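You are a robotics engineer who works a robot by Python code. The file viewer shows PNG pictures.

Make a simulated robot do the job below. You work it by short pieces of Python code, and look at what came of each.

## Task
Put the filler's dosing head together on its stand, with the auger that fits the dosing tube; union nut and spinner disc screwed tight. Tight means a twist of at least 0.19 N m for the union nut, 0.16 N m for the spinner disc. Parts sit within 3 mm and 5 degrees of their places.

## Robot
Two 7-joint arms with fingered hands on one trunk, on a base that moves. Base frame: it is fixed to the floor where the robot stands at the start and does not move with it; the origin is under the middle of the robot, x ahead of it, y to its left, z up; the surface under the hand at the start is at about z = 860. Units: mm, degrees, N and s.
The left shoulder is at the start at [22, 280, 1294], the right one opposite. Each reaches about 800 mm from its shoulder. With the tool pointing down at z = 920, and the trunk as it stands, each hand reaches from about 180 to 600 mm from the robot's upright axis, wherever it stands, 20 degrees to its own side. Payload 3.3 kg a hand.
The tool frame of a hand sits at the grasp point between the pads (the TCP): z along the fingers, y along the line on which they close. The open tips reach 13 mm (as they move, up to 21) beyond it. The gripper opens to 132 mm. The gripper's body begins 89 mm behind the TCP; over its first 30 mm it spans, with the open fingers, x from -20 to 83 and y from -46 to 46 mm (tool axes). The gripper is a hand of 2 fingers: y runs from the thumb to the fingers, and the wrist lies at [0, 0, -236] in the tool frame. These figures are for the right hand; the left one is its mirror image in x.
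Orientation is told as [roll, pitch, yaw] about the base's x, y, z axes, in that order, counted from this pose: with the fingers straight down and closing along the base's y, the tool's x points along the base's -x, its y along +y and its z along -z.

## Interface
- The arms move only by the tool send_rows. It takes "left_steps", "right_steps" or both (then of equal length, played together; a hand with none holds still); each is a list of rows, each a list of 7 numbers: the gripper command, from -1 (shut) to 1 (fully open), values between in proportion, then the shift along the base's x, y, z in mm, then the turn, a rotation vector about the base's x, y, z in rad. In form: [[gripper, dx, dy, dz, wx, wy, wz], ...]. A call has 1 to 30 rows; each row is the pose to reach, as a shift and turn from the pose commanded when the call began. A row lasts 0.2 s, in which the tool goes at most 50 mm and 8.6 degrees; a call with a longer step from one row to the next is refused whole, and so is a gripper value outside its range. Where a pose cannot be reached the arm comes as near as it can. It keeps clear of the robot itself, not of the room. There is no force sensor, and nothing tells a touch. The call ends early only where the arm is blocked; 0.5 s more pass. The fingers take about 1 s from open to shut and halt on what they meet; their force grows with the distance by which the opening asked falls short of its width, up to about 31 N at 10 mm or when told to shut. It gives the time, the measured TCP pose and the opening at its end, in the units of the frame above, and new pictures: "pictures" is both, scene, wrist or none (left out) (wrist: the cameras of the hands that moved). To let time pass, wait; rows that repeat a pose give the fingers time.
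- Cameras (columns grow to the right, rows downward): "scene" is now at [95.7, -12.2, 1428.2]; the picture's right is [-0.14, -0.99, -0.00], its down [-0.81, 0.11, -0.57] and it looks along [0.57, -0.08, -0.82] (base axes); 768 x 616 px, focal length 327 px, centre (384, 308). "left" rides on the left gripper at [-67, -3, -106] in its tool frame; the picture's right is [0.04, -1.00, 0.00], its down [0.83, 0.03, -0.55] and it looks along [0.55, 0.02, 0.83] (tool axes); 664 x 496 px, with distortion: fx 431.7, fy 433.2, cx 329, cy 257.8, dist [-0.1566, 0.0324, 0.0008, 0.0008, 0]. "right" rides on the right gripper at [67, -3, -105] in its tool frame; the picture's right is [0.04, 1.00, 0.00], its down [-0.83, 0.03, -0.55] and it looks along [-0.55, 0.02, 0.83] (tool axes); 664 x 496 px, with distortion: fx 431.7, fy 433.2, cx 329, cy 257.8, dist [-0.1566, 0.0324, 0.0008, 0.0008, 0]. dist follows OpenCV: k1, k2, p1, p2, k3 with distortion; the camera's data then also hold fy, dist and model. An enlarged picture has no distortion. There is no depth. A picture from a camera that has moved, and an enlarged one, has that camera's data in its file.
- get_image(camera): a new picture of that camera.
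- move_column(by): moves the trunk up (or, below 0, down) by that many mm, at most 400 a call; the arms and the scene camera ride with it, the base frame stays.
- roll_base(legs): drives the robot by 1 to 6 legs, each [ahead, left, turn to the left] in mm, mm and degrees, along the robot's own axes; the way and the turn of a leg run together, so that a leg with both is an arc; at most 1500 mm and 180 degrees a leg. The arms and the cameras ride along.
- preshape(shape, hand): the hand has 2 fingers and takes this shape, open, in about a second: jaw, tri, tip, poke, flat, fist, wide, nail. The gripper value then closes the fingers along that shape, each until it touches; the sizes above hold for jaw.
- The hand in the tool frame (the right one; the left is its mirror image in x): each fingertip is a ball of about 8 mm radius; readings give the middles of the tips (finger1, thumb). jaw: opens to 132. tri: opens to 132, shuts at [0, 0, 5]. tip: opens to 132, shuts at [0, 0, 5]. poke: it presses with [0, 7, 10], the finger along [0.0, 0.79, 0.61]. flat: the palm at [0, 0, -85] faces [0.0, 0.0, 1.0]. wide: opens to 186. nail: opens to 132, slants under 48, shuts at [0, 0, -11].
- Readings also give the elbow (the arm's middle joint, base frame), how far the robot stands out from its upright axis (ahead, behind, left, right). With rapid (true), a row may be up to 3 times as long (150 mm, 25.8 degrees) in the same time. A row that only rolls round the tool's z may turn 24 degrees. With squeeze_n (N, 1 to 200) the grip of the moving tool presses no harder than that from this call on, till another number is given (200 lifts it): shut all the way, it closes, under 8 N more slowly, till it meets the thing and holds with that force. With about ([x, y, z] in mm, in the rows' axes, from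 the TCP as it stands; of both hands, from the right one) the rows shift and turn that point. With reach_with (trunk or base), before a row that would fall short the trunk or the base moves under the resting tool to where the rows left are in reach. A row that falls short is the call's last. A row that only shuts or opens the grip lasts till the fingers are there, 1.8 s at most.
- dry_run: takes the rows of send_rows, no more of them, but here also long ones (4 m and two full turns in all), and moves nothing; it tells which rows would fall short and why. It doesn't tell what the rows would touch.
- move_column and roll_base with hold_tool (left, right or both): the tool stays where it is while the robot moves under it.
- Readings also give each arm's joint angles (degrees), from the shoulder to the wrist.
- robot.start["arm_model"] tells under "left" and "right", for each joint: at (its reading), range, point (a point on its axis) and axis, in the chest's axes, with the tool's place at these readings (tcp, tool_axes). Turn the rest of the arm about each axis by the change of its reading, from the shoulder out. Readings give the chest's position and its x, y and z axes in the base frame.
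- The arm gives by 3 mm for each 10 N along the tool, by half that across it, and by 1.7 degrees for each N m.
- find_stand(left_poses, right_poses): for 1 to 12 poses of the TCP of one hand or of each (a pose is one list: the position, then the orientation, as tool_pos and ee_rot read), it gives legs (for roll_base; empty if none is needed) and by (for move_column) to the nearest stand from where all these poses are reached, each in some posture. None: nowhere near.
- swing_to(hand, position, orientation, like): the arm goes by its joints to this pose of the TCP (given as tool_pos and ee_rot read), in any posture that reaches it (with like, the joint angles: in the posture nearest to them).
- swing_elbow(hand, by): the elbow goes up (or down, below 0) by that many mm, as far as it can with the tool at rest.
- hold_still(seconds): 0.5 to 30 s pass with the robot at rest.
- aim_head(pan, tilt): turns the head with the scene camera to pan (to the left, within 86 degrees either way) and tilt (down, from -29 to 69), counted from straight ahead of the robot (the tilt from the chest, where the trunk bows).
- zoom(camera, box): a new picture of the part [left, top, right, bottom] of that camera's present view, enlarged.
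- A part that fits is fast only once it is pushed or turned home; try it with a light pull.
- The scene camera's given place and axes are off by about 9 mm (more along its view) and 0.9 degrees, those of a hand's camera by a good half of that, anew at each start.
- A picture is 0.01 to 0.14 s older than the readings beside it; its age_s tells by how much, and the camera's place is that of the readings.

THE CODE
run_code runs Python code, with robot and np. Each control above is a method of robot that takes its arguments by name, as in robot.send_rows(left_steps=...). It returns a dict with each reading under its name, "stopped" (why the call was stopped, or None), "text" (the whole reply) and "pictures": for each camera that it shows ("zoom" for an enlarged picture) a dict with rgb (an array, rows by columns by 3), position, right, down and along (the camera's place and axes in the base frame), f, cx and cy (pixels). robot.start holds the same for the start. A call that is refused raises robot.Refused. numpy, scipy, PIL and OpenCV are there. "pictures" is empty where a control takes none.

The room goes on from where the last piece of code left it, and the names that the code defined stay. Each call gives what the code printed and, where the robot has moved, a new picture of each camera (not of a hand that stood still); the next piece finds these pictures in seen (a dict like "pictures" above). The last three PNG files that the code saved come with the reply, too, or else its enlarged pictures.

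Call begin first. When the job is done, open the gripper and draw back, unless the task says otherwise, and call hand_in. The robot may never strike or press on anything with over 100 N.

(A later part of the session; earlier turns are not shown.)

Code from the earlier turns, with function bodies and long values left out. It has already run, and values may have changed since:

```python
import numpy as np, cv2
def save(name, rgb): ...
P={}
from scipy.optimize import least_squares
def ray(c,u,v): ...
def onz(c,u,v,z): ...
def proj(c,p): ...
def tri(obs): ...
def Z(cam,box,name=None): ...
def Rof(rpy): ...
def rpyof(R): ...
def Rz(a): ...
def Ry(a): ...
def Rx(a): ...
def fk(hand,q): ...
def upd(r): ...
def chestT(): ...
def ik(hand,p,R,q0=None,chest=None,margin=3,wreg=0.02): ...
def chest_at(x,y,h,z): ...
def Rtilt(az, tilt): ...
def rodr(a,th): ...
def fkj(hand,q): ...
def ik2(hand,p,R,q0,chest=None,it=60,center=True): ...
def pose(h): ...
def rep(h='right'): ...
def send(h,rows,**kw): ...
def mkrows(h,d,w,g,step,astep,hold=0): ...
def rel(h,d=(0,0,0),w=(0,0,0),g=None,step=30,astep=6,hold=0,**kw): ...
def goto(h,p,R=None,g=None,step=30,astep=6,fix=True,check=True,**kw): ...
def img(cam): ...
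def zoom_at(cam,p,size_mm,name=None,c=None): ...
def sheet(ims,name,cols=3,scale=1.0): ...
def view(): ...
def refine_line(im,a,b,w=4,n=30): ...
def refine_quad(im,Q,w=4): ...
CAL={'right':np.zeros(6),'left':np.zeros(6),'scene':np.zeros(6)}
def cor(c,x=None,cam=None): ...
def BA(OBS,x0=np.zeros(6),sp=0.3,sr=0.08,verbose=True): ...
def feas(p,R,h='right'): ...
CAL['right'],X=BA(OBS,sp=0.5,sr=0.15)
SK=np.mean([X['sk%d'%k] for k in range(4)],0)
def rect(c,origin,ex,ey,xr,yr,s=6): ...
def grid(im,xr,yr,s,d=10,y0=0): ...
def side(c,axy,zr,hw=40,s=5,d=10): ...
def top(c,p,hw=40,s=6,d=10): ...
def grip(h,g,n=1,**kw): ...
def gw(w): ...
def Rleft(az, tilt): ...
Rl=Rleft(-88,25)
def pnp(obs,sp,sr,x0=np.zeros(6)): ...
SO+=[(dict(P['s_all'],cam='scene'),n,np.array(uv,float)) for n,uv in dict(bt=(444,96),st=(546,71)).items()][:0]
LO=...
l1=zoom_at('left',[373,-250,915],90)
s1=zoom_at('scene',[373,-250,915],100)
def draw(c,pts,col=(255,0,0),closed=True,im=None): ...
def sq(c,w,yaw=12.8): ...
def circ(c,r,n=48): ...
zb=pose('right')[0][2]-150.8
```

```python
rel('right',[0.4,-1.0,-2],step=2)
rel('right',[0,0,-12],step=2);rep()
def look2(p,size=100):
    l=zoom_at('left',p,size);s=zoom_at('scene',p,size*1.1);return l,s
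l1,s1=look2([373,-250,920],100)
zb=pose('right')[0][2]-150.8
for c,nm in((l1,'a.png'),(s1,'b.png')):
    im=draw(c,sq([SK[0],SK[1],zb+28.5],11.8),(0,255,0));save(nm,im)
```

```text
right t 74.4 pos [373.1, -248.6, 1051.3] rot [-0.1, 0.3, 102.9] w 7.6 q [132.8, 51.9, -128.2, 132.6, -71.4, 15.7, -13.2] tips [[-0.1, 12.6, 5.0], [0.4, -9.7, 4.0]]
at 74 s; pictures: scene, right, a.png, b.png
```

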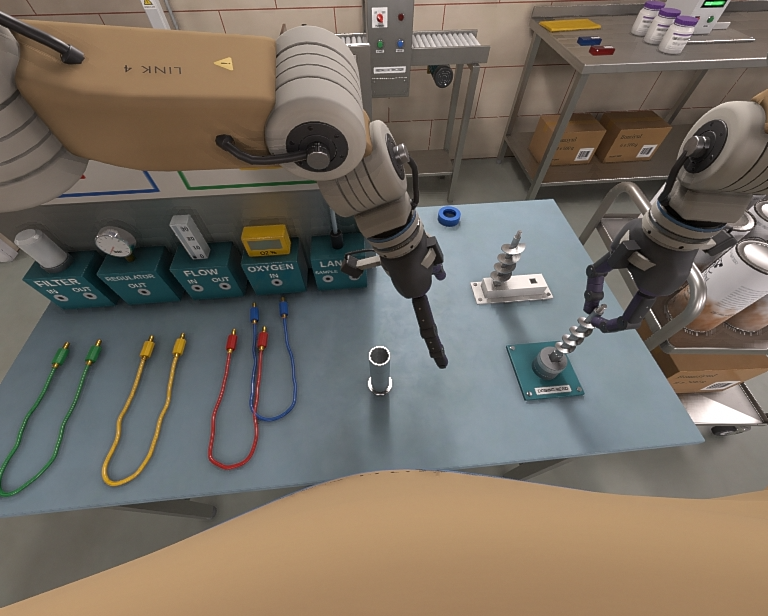

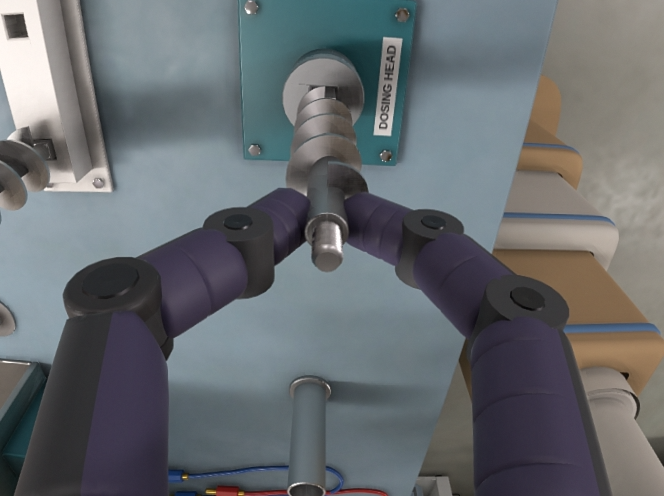

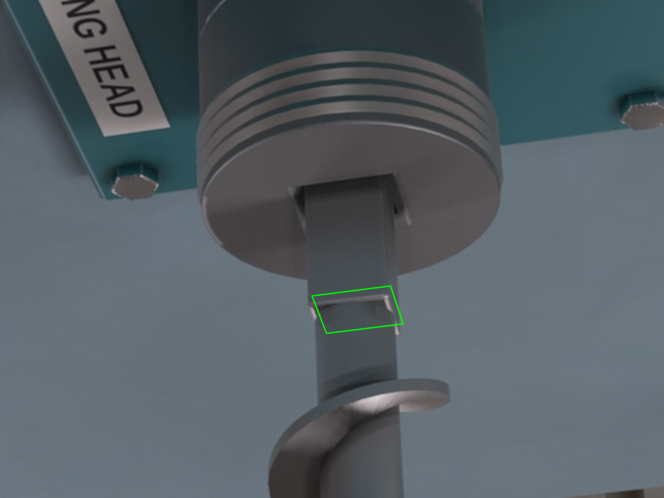

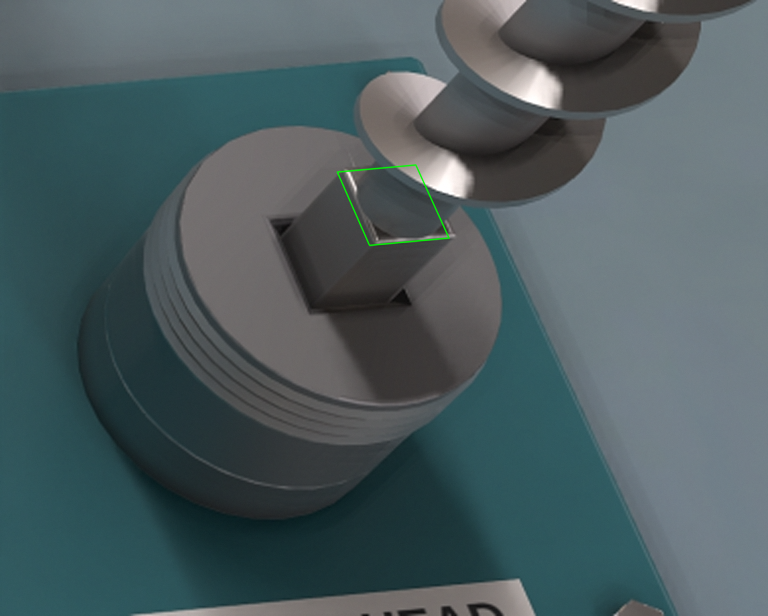

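```python
rel('right',[0.3,-0.5,-18],step=2.5);rep()
l1,s1=look2([373,-250,920],100)
zb=pose('right')[0][2]-150.8
for c,nm in((l1,'a.png'),(s1,'b.png')):
    im=draw(c,sq([SK[0],SK[1],zb+28.5],11.8),(0,255,0));save(nm,im)
h0=Z('right',[220,130,430,300],'c.png')
```

```text
right t 76.2 pos [372.3, -250.1, 1034.3] rot [-0.1, 0.5, 102.8] w 7.6 q [129.5, 52.1, -129.1, 132.3, -70.2, 12.1, -13.6] tips [[-0.1, 12.6, 5.0], [0.4, -9.7, 4.0]]
at 76 s; pictures: scene, right, a.png, b.png, c.png
```

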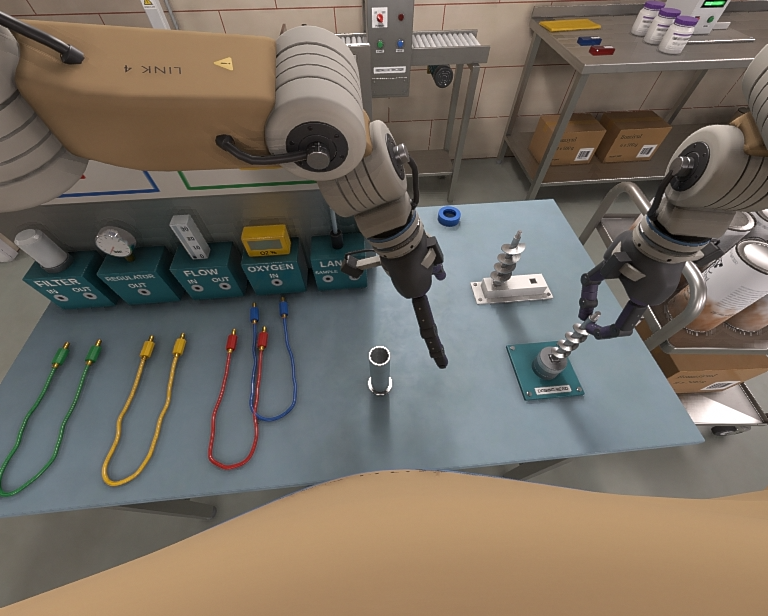

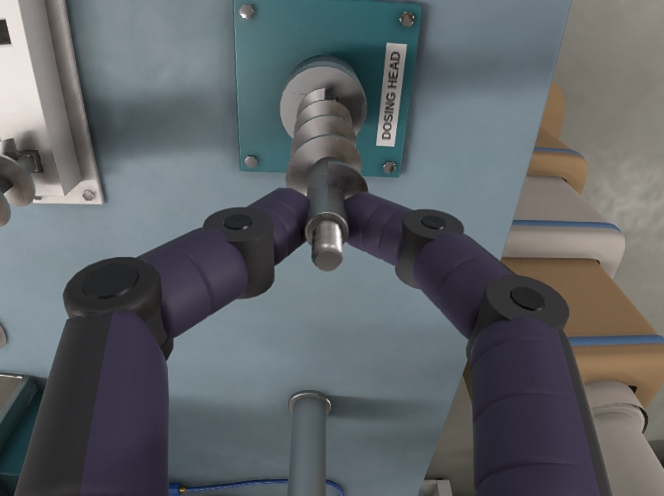

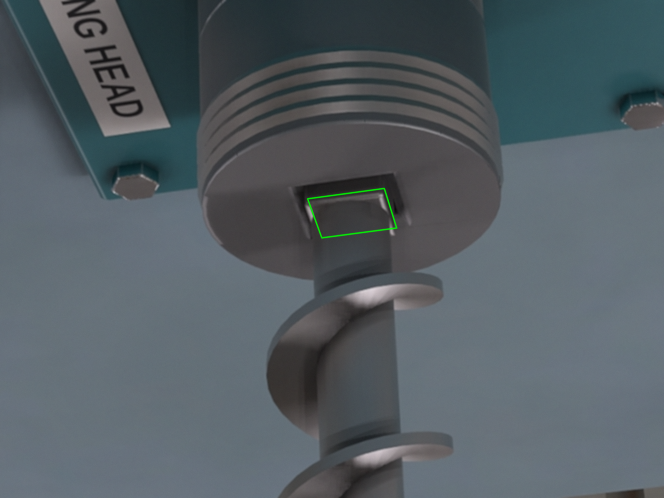

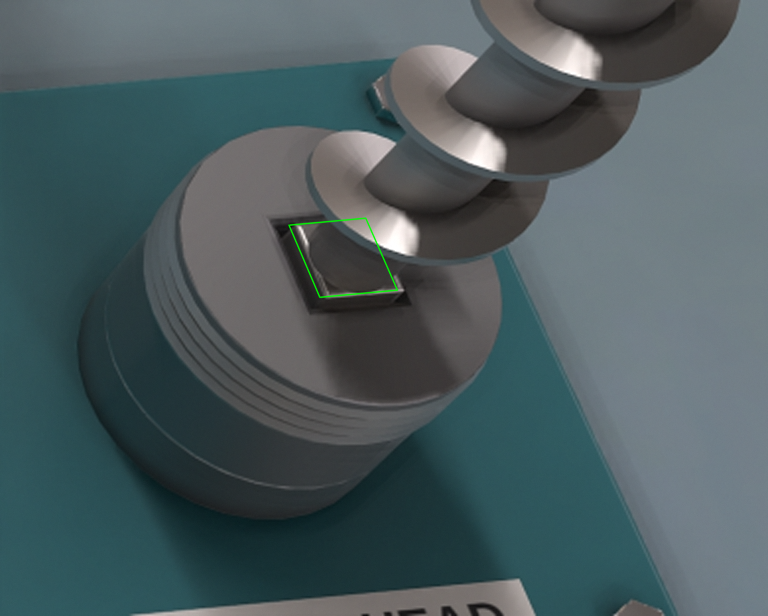

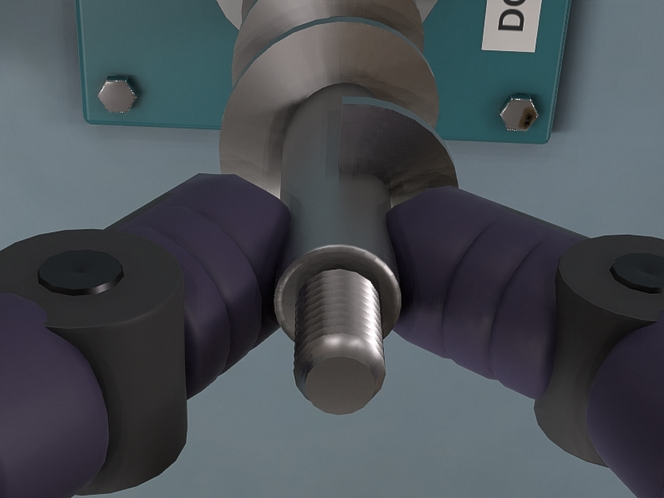

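```python
rel('right',[0.5,0.3,-5],step=1);rep()
l1,s1=look2([373,-250,920],100)
zb=pose('right')[0][2]-150.8
for c,nm in((l1,'a.png'),(s1,'b.png')):
    im=draw(c,sq([SK[0],SK[1],zb+28.5],11.8),(0,255,0));save(nm,im)
h1=Z('right',[220,130,430,300],'c.png')
```

```text
right t 77.5 pos [372.9, -249.4, 1032.1] rot [-0.2, 0.4, 102.8] w 7.9 q [128.8, 51.9, -129.1, 132.0, -69.9, 11.5, -13.7] tips [[-0.1, 12.6, 5.0], [0.4, -9.7, 4.0]]
at 78 s; pictures: scene, a.png, b.png, c.png
```

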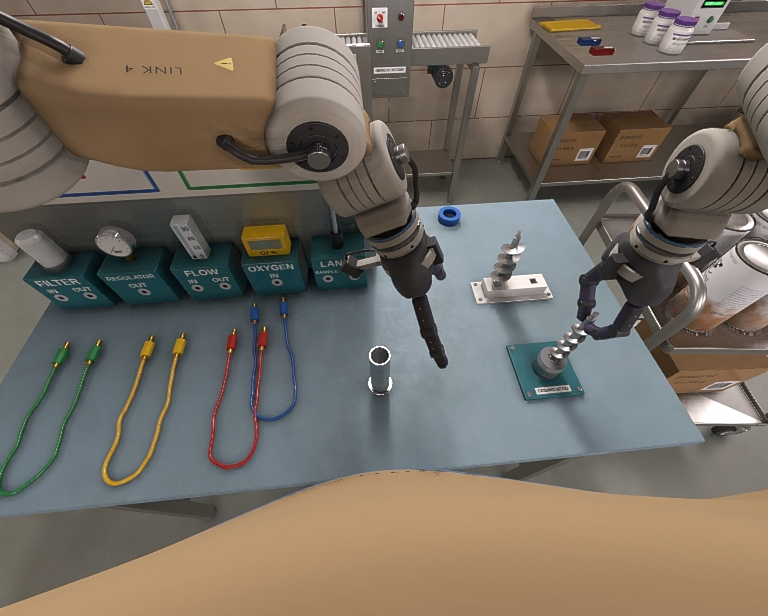

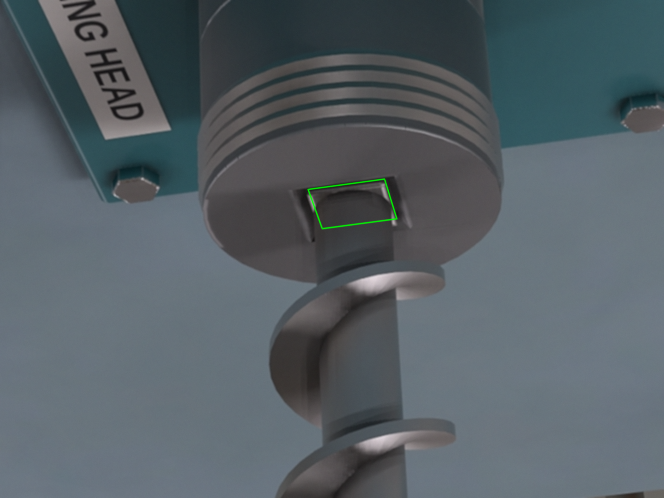

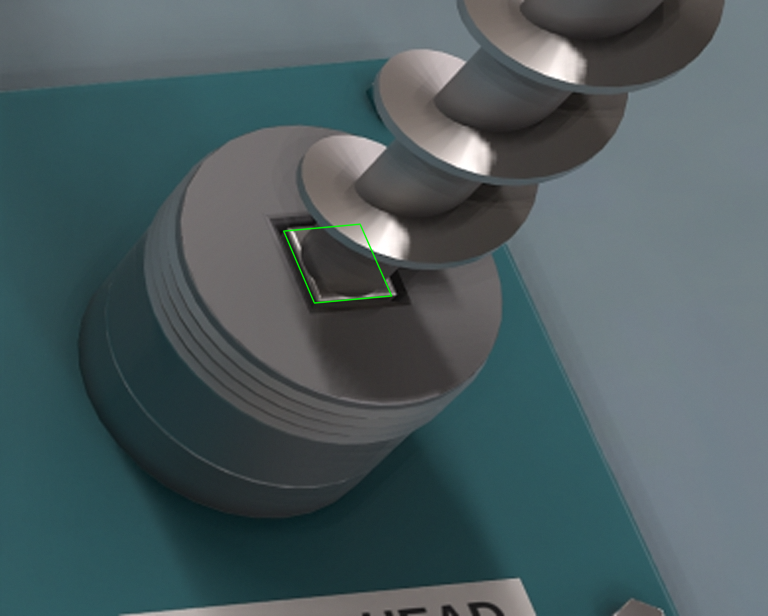

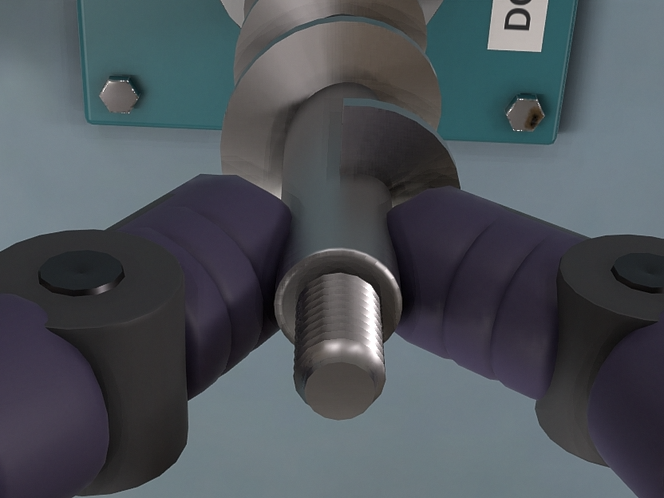

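```python
rel('right',[0,0,-3],step=1);rep()
l2,s2=look2([373,-250,920],100)
rel('right',[0,0,5],step=1.5);rep()
grip('right',gw(20),2);grip('right',gw(50),2);rep()
rel('right',[0,0,50],step=12);rep()
l3,s3=look2([373,-250,920],100)
sheet([s1,s2,s3],'a.png',3,0.7)
a1=zoom_at('right',[373,-250,1045],70,'b.png')
l4=zoom_at('left',[373,-250,985],260,'c.png')
```

```text
right t 78.3 pos [373.3, -249.4, 1030.6] rot [-0.3, 0.4, 102.8] w 8.5 q [128.6, 52.0, -129.2, 131.8, -69.8, 11.2, -13.9] tips [[-0.5, 11.1, 4.4], [0.4, -9.7, 4.0]]
right t 79.5 pos [372.8, -250.0, 1030.5] rot [-0.1, 0.4, 102.8] w 8.1 q [128.8, 52.0, -129.0, 132.1, -70.0, 11.6, -13.6] tips [[-0.5, 11.1, 4.4], [0.4, -9.7, 4.0]]
right t 81.9 pos [373.2, -249.9, 1030.0] rot [-0.1, 0.4, 102.7] w 49.2 q [128.7, 51.9, -129.0, 132.0, -70.0, 11.5, -13.7] tips [[-0.4, 33.1, 6.3], [0.2, -33.5, 4.9]]
right t 83.5 pos [373.5, -249.6, 1081.9] rot [-0.2, 0.2, 102.8] w 49.2 q [137.3, 52.0, -126.3, 131.9, -74.3, 21.4, -14.1] tips [[-0.4, 33.1, 6.3], [0.2, -33.5, 4.9]]
at 84 s; pictures: scene, right, a.png, b.png, c.png
```

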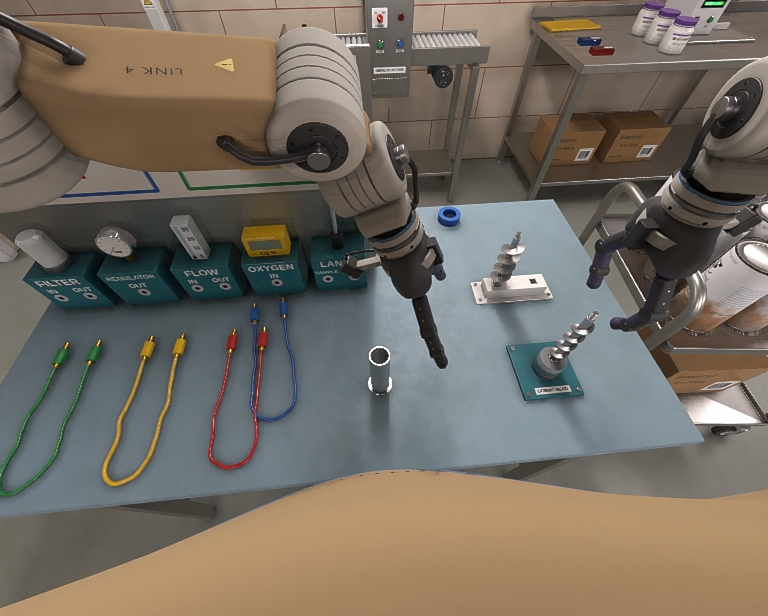

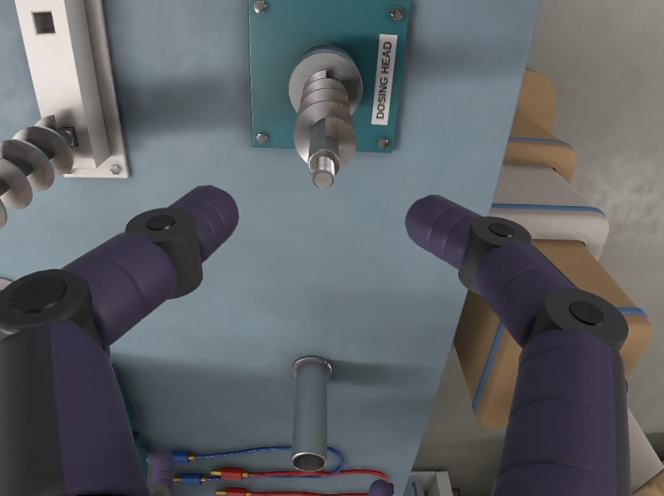

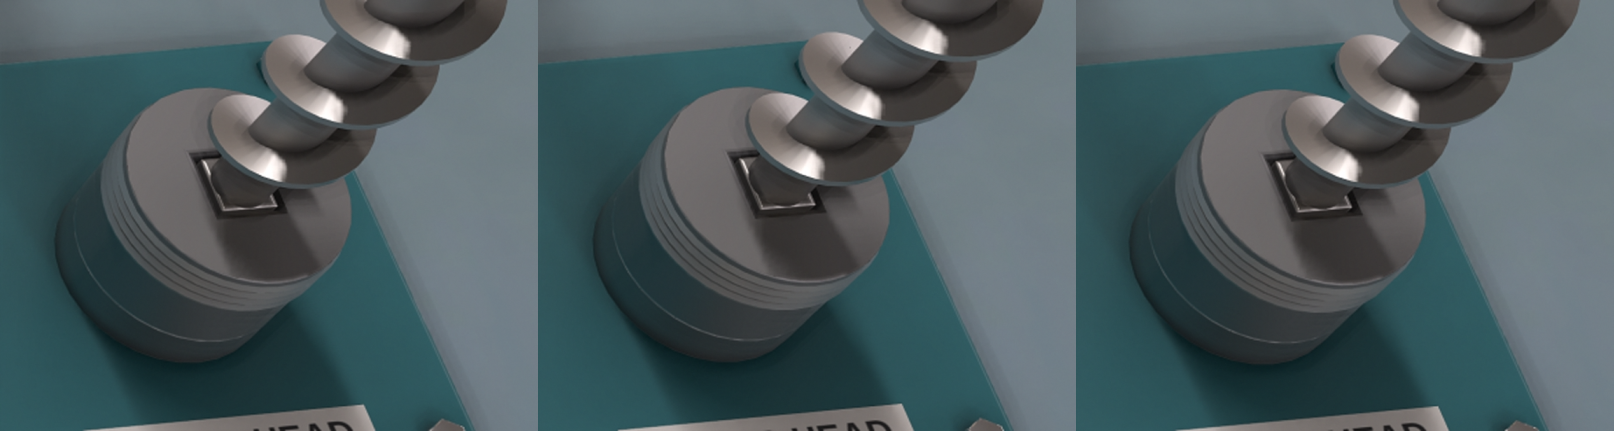

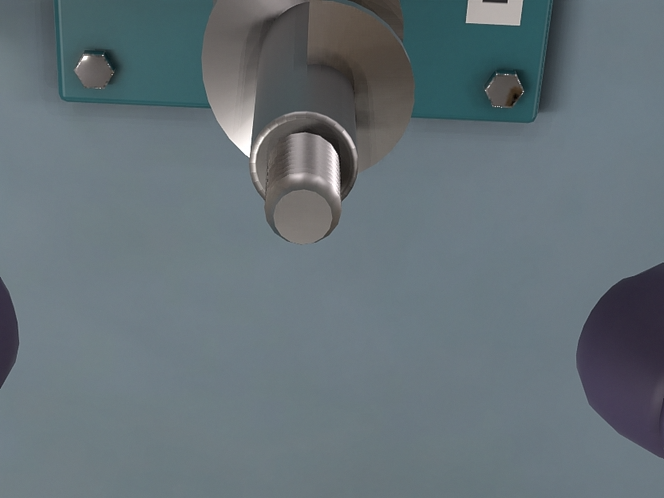

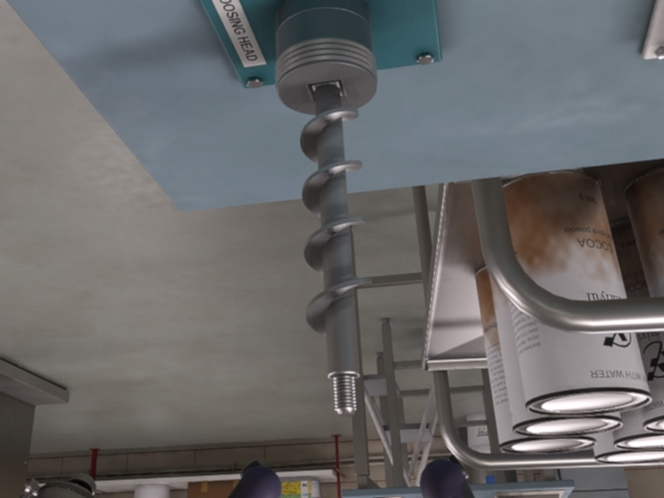

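```python
rel('right',[0,0,8])
goto('right',[385,-250,1090],Rof([0,0,20]),fix=False);rep()
a2=zoom_at('right',[373,-250,1045],70)
s4=zoom_at('scene',[373,-250,1045],100)
LV=pose('left')
goto('left',[330,60,1170],Rleft(-88,10),fix=False)
goto('left',[230,290,1180],Rof([0,0,60]),fix=False);rep('left')
sheet([a2,s4],'a.png',2)
print(feas([305,43,965],Rof([0,0,13])),feas([305,43,965],Rof([0,0,103])),feas([305,43,1170],Rof([0,0,60])),feas([373,-250,1175],Rof([0,0,60])))
```

```text
right t 87.3 pos [383.4, -250.2, 1091.6] rot [0.0, -0.1, 19.9] w 49.2 q [136.6, 51.8, -124.9, 128.0, -76.0, 23.1, 65.5] tips [[-0.4, 33.1, 6.3], [0.2, -33.5, 4.9]]
left t 91.9 pos [229.6, 290.4, 1180.2] rot [-0.1, -0.1, 59.8] w 132.1 q [145.1, 31.8, -112.4, 124.6, -70.3, 41.8, -43.9] tips [[0.0, 74.1, 4.6], [0.3, -75.1, 4.6]]
(array([ 107.,   -7., -116.,  101.,  -60.,   11.,  109.]), 0.0, 16, array([ 346., -134., 1363.])) (array([ 107.,   -7., -116.,  101.,  -60.,   11.,   19.]), 0.0, 16, array([ 345., -134., 1363.])) (array([ 141.,   -3., -111.,  100.,  -56.,   46.,   62.]), 0.0, 20, array([ 267., -176., 1512.])) (array([ 155.,   46., -131.,  124.,  -77.,   40.,   21.]), 0.0, 7, array([ 249., -426., 1482.]))
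at 92 s; pictures: scene, right, left, a.png
```

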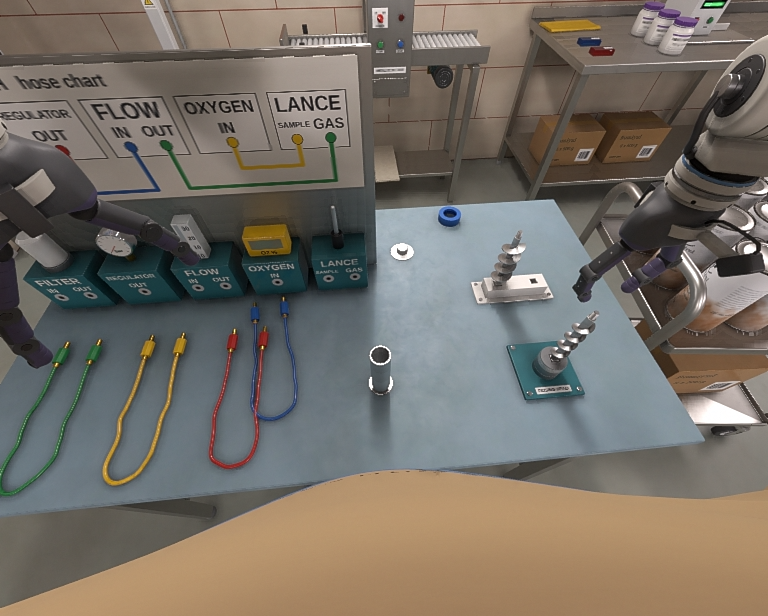

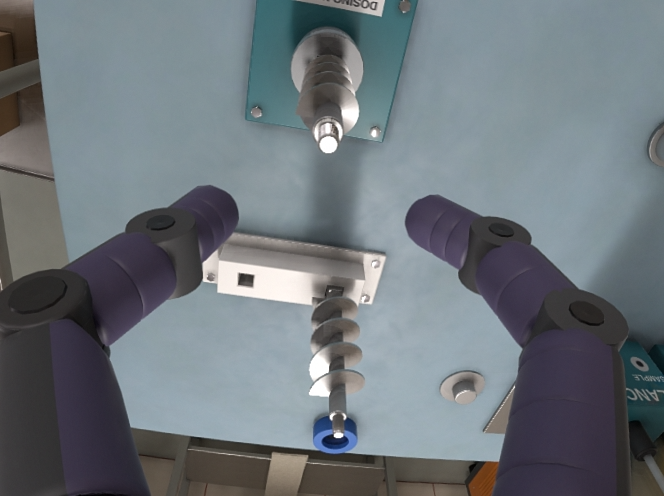

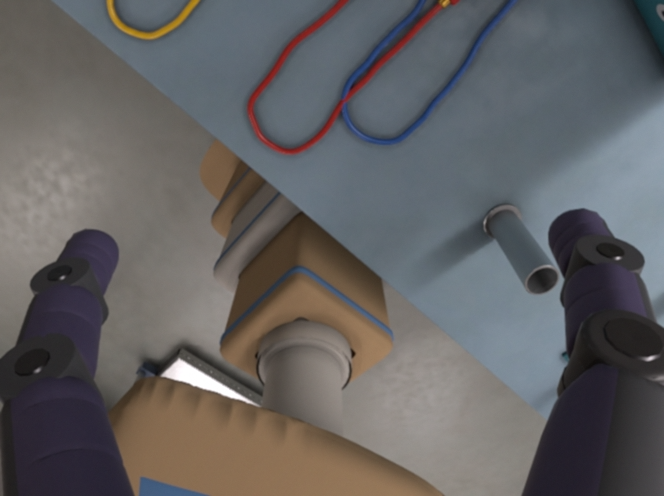

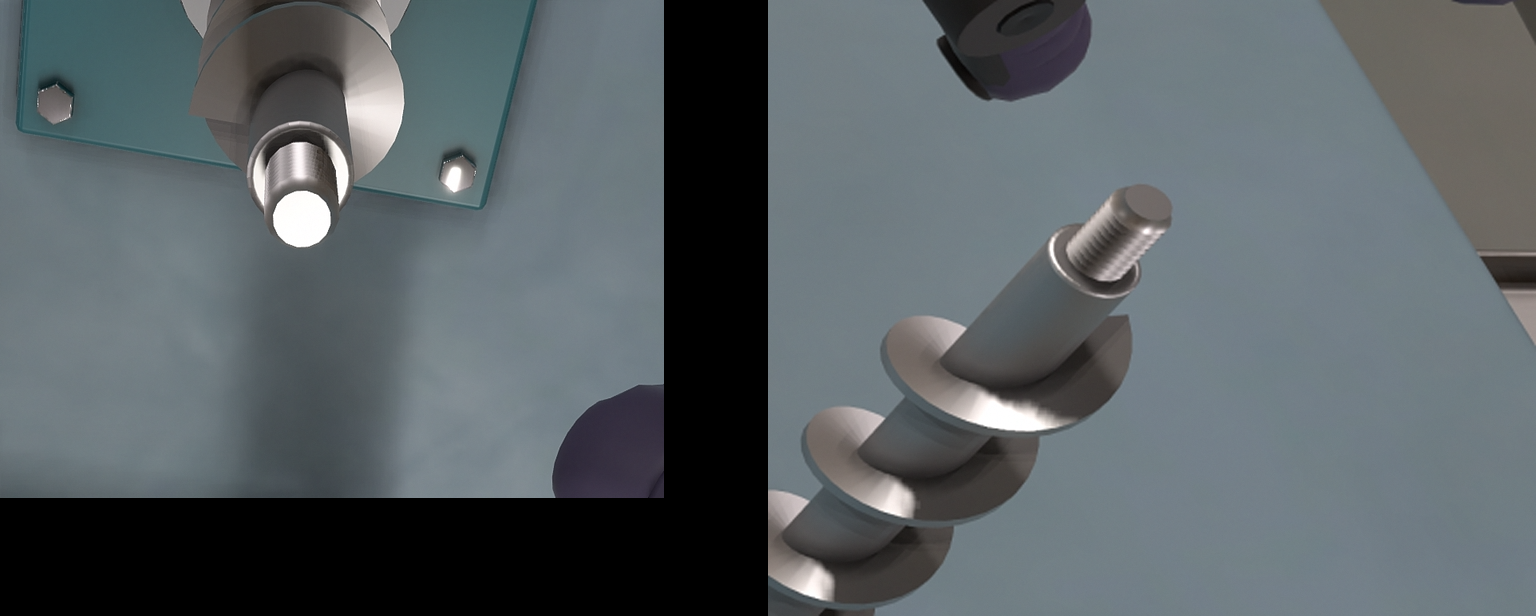

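```python
AT,res=tri([(cor(a1),302.5,216),(cor(a2),302,218.5)]);print(AT,res)
print(tri([(cor(a1),302.5,216),(cor(a2),302,218.5),(cor(s4),1147-768,204)]), proj(cor(s4),AT))
grip('right',gw(70))
goto('right',[370,-150,1100],Rof([0,0,13]),fix=False)
goto('right',[306,42,1030],Rof([0,0,13]),fix=False);rep()
t1=zoom_at('right',[305,43,960],100)
goto('right',[306,42,1020],Rof([0,0,103]),fix=False);rep()
t2=zoom_at('right',[305,43,960],100)
sheet([t1,t2],'a.png',2)
sheet([top(t,[305,43,974],25,10,5) for t in (t1,t2)],'b.png',2)
```

```text
[ 374.13 -250.93 1051.32] [0.67, 0.67]
(array([ 374.21, -250.86, 1051.3 ]), [0.59, 0.76, 0.18]) [[380.69 205.55]]
right t 97.5 pos [305.1, 42.5, 1032.1] rot [-0.1, 0.0, 12.9] w 68.8 q [116.5, -4.2, -109.3, 104.9, -62.9, 19.6, 111.3] tips [[-0.5, 41.9, 6.0], [-0.1, -42.7, 5.0]]
right t 101.1 pos [307.3, 41.6, 1019.9] rot [0.2, 0.0, 103.4] w 68.8 q [122.4, -7.6, -120.1, 106.2, -48.6, 21.8, 24.8] tips [[-0.5, 41.9, 6.0], [-0.1, -42.7, 5.0]]
at 101 s; pictures: scene, right, a.png, b.png
```

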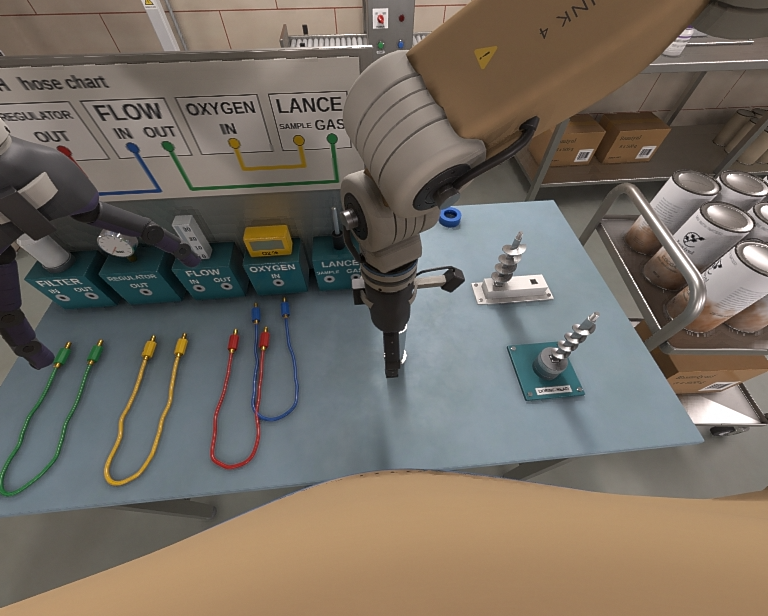

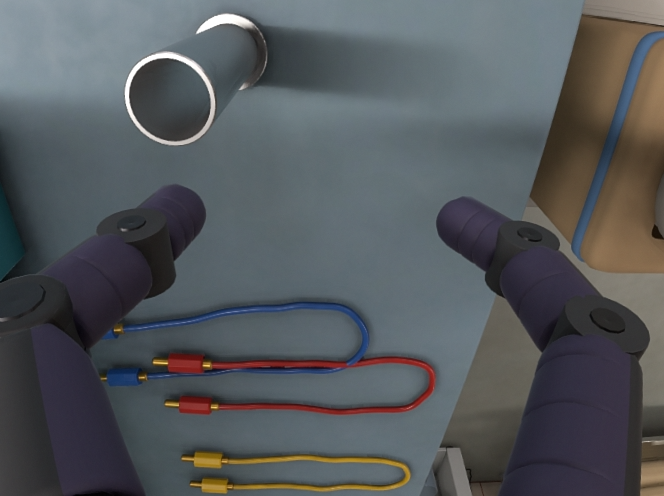

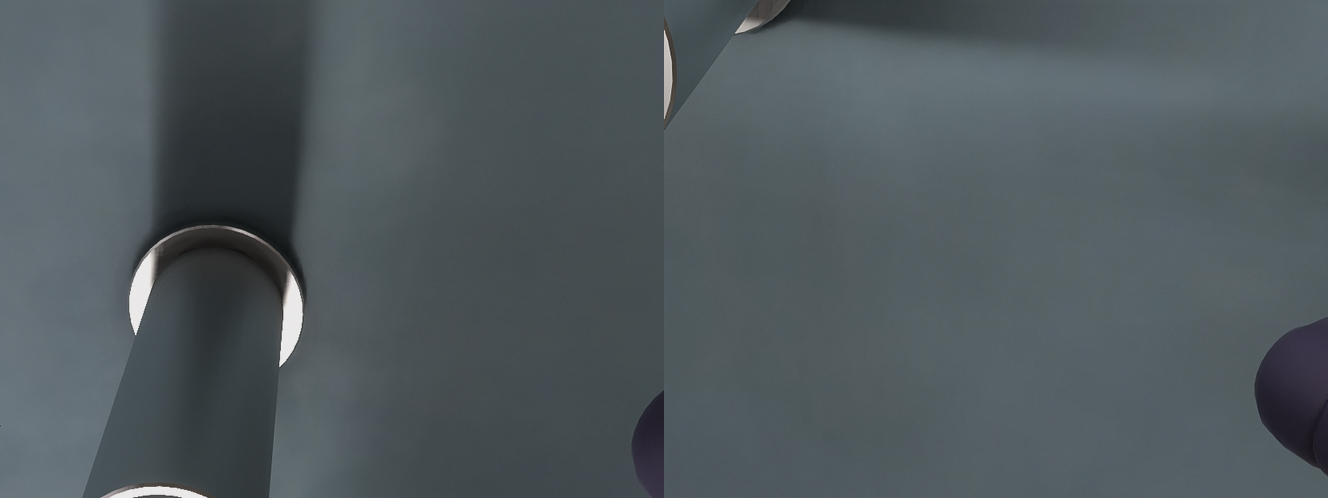

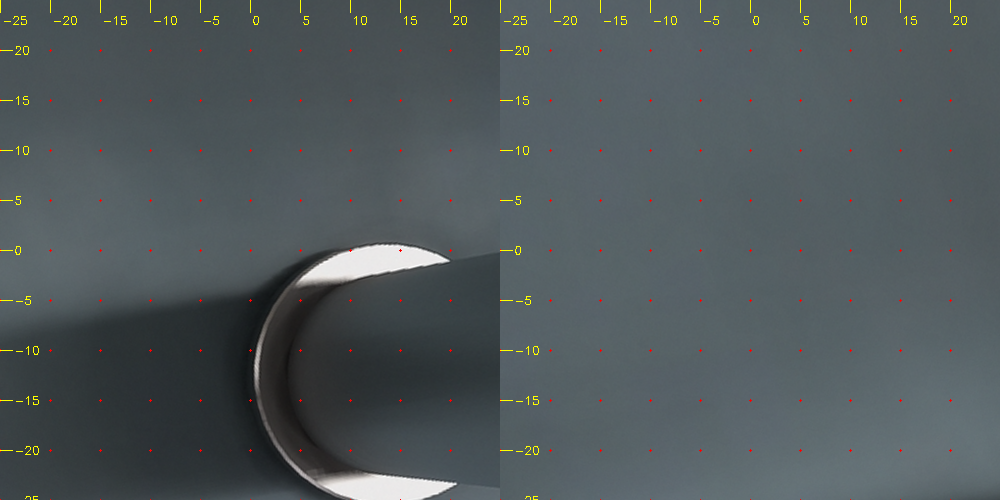

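```python
c=img('right');c['cam']='right'
print(onz(cor(c),170,98,974),onz(cor(c),232,52,864),onz(cor(t1),216,305,864))
p=onz(cor(c),170,98,974)
t2=zoom_at('right',p+[0,0,-30],130)
goto('right',[p[0],p[1],1035],Rof([0,0,103]),fix=False);rep()
t3=zoom_at('right',p+[0,0,-20],110)
goto('right',[p[0],p[1],1035],Rof([0,0,13]),fix=False);rep()
t4=zoom_at('right',p+[0,0,-20],110)
sheet([t2,t3,t4],'a.png',3,0.8)
sheet([top(t,p,25,10,5) for t in (t2,t3,t4)],'b.png',3)
```

```text
[367.32  31.57 974.  ] [365.64  31.36 864.  ] [364.69  32.14 864.  ]
right t 102.1 pos [368.5, 30.0, 1035.4] rot [0.5, 0.0, 102.9] w 68.8 q [124.0, -4.2, -125.9, 97.7, -47.6, 28.7, 14.1] tips [[-0.5, 41.9, 6.0], [-0.1, -42.7, 5.0]]
right t 105.4 pos [365.7, 31.4, 1034.1] rot [-0.6, 0.0, 12.6] w 68.8 q [115.0, -1.4, -113.3, 94.4, -65.0, 22.7, 97.9] tips [[-0.5, 41.9, 6.0], [-0.1, -42.7, 5.0]]
at 105 s; pictures: scene, right, a.png, b.png
```

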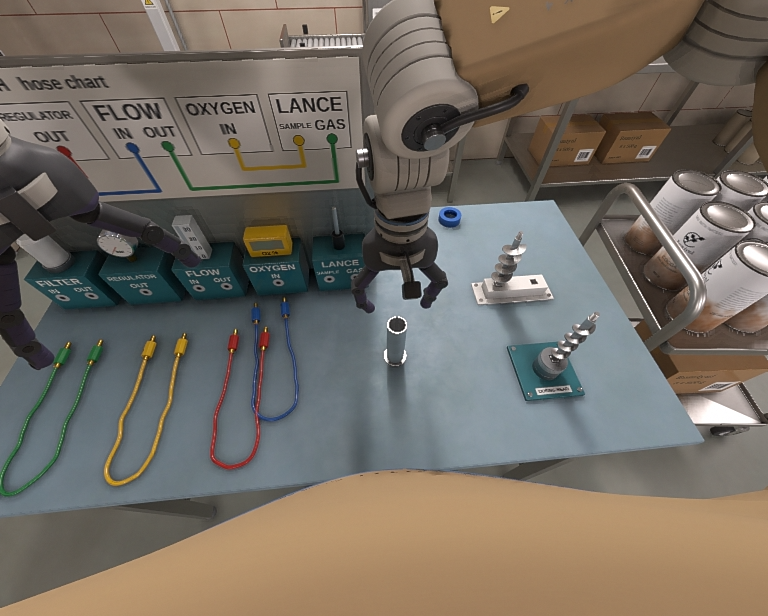

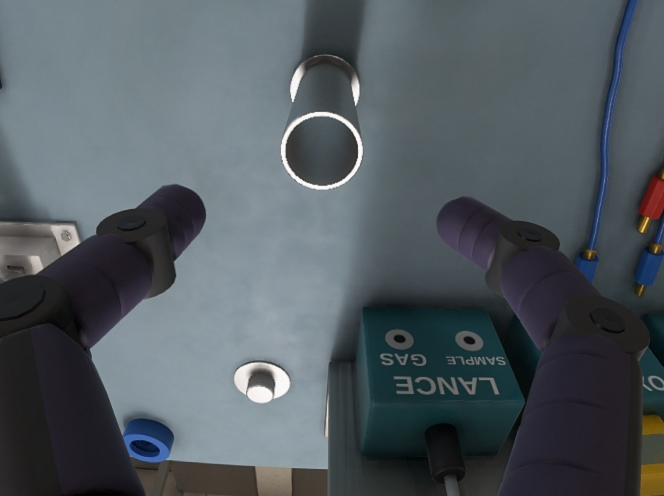

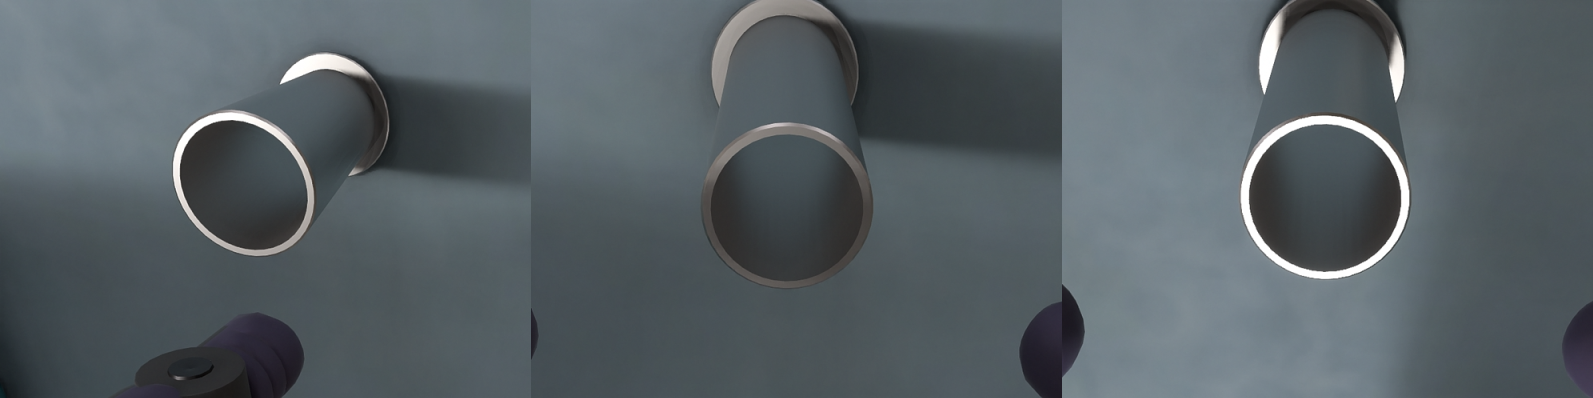

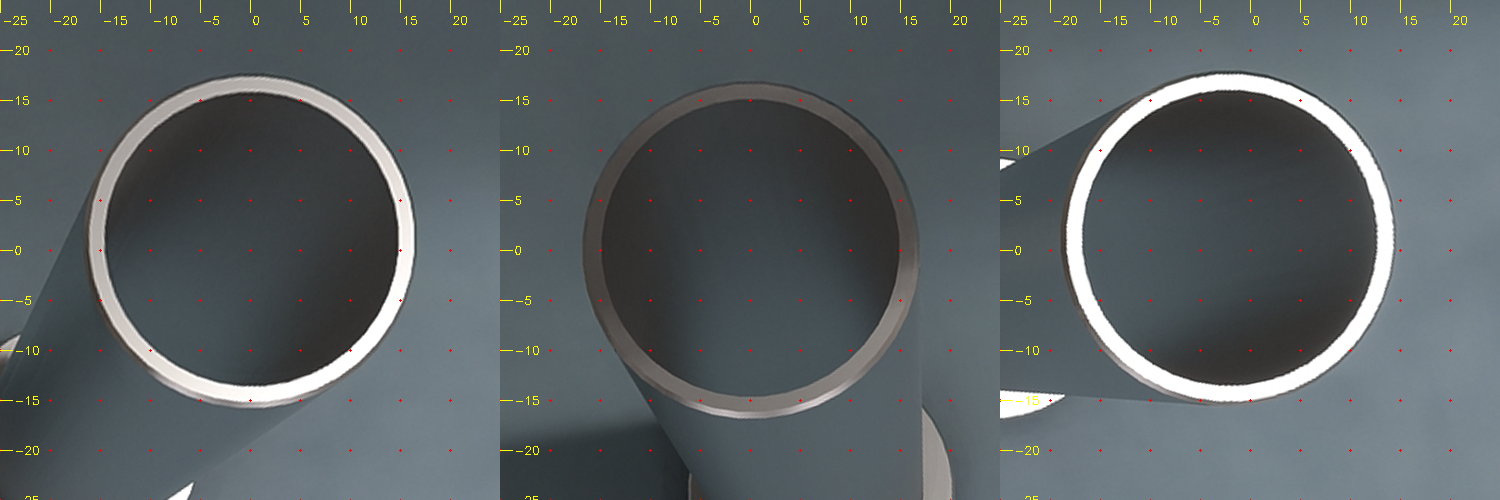

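```python
def tri_top(views,p,offs):
    return tri([(cor(c),*proj(cor(c),np.array(p)+[o[0],o[1],0])[0]) for c,o in zip(views,offs)])
TP,res=tri_top((t2,t3,t4),p,[(0.1,1.1),(0,0.3),(-2.1,1.3)]);print(TP,res)
goto('right',[TP[0],TP[1],995],Rof([0,0,13]),step=15)
t5=zoom_at('right',TP,90)
save('b.png',top(t5,TP,25,10,5))
```

```text
[367.15  33.18 971.13] [1.07, 0.3, 0.86]
at 107 s; pictures: scene, right, b.png
```

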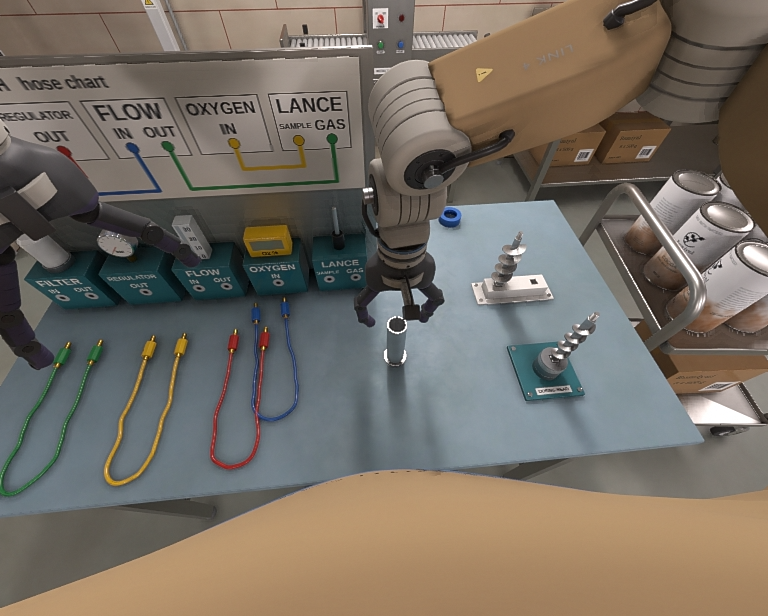

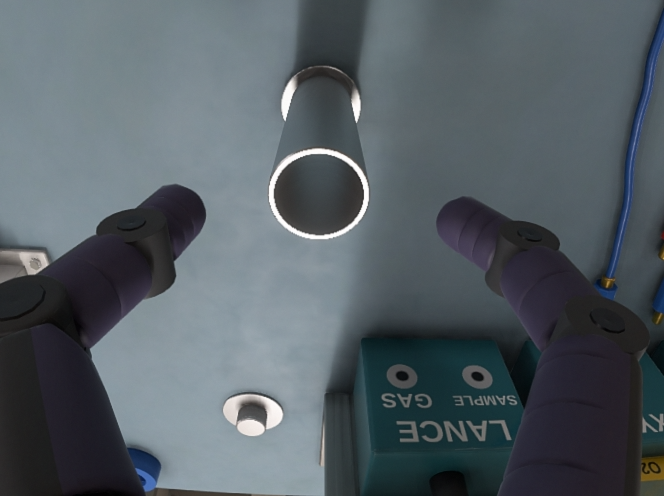

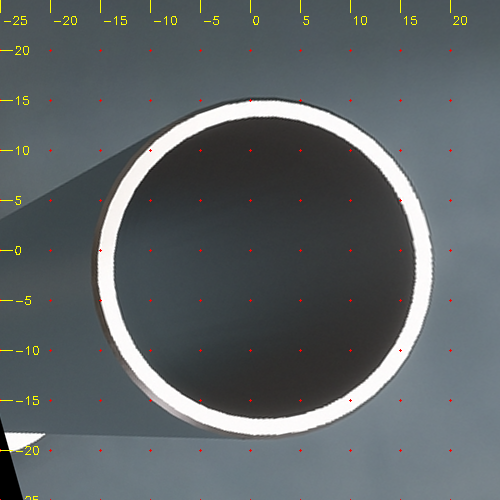

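```python
obs=[(cor(c),*proj(cor(c),np.array(p)+[o[0],o[1],0])[0]) for c,o in zip((t2,t3,t4),[(0.1,1.1),(0,0.3),(-2.1,1.3)])]+[(cor(t5),*proj(cor(t5),TP+[1.5,-1.7,0])[0])]
TP,res=tri(obs);print(TP,res)
goto('right',[TP[0],TP[1],963],Rof([0,0,13]),step=10);rep()
t6=zoom_at('right',TP,90)
def intool(p,h='right'):
    a,R=pose(h);return R.T@(np.array(p)-a)
a,R=pose('right')
im=draw(t6,circ([a[0],a[1],TP[2]],16.75));im=draw(t6,circ([a[0],a[1],864],21.7),im=im);save('a.png',im)
s=zoom_at('scene',TP,160,'b.png')
```

```text
[367.02  32.31 973.11] [0.84, 0.22, 1.55, 1.26]
right t 108.6 pos [366.1, 32.8, 963.9] rot [0.0, 0.1, 13.0] w 68.8 q [105.2, -2.5, -117.7, 91.8, -61.0, 13.9, 96.1] tips [[-0.5, 41.9, 6.0], [-0.1, -42.7, 5.0]]
at 109 s; pictures: scene, right, a.png, b.png
```

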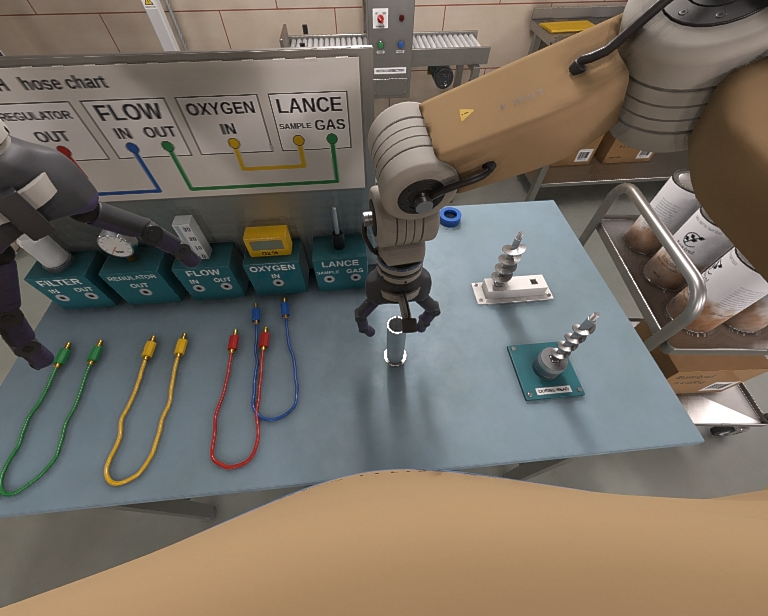

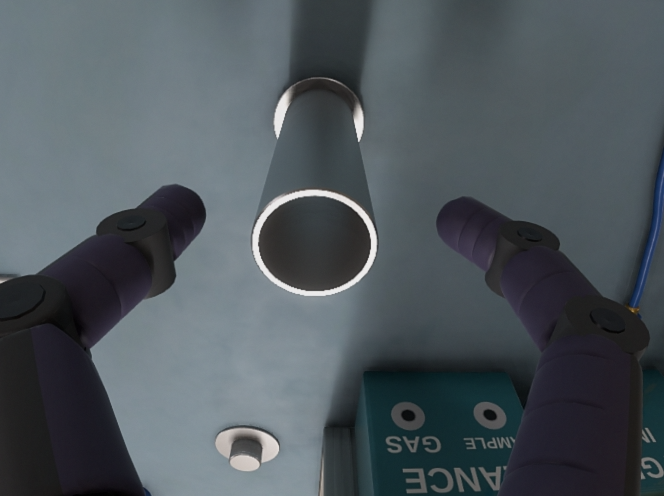

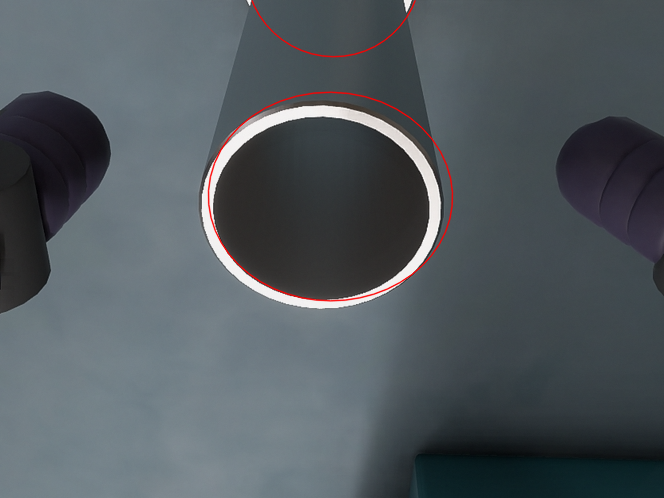

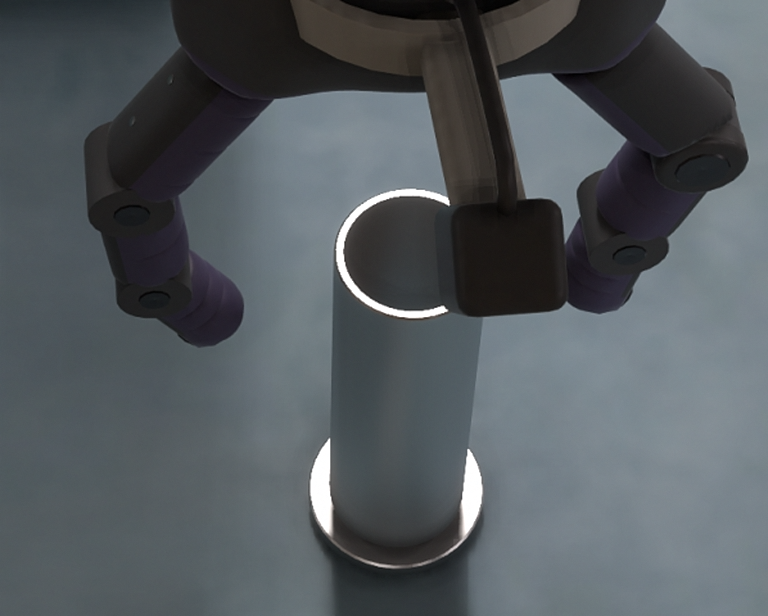

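```python
rel('right',[1.6,-1.7,-1],step=2)
grip('right',gw(44),2)
t6=zoom_at('right',TP,90);a,R=pose('right')
im=draw(t6,circ([a[0],a[1],TP[2]],16.75));save('a.png',im)
grip('right',-1,3,squeeze_n=6);rep()
grip('right',-1,3,squeeze_n=18);rep()
t7=zoom_at('right',TP,90);a,R=pose('right')
im=draw(t7,circ([a[0],a[1],TP[2]],16.75));save('b.png',im)
```

```text
right t 112.2 pos [367.6, 31.4, 961.9] rot [0.0, 0.1, 13.0] w 29.0 q [105.1, -2.2, -117.9, 91.9, -60.9, 13.8, 95.8] tips [[0.1, 22.2, 5.4], [0.2, -22.6, 5.4]]
right t 112.9 pos [368.7, 29.8, 962.2] rot [0.0, 0.2, 13.0] w 29.0 q [105.1, -2.2, -117.9, 91.9, -60.9, 13.8, 95.8] tips [[0.1, 22.2, 5.4], [0.3, -21.7, 4.0]]
at 113 s; pictures: scene, right, a.png, b.png
```

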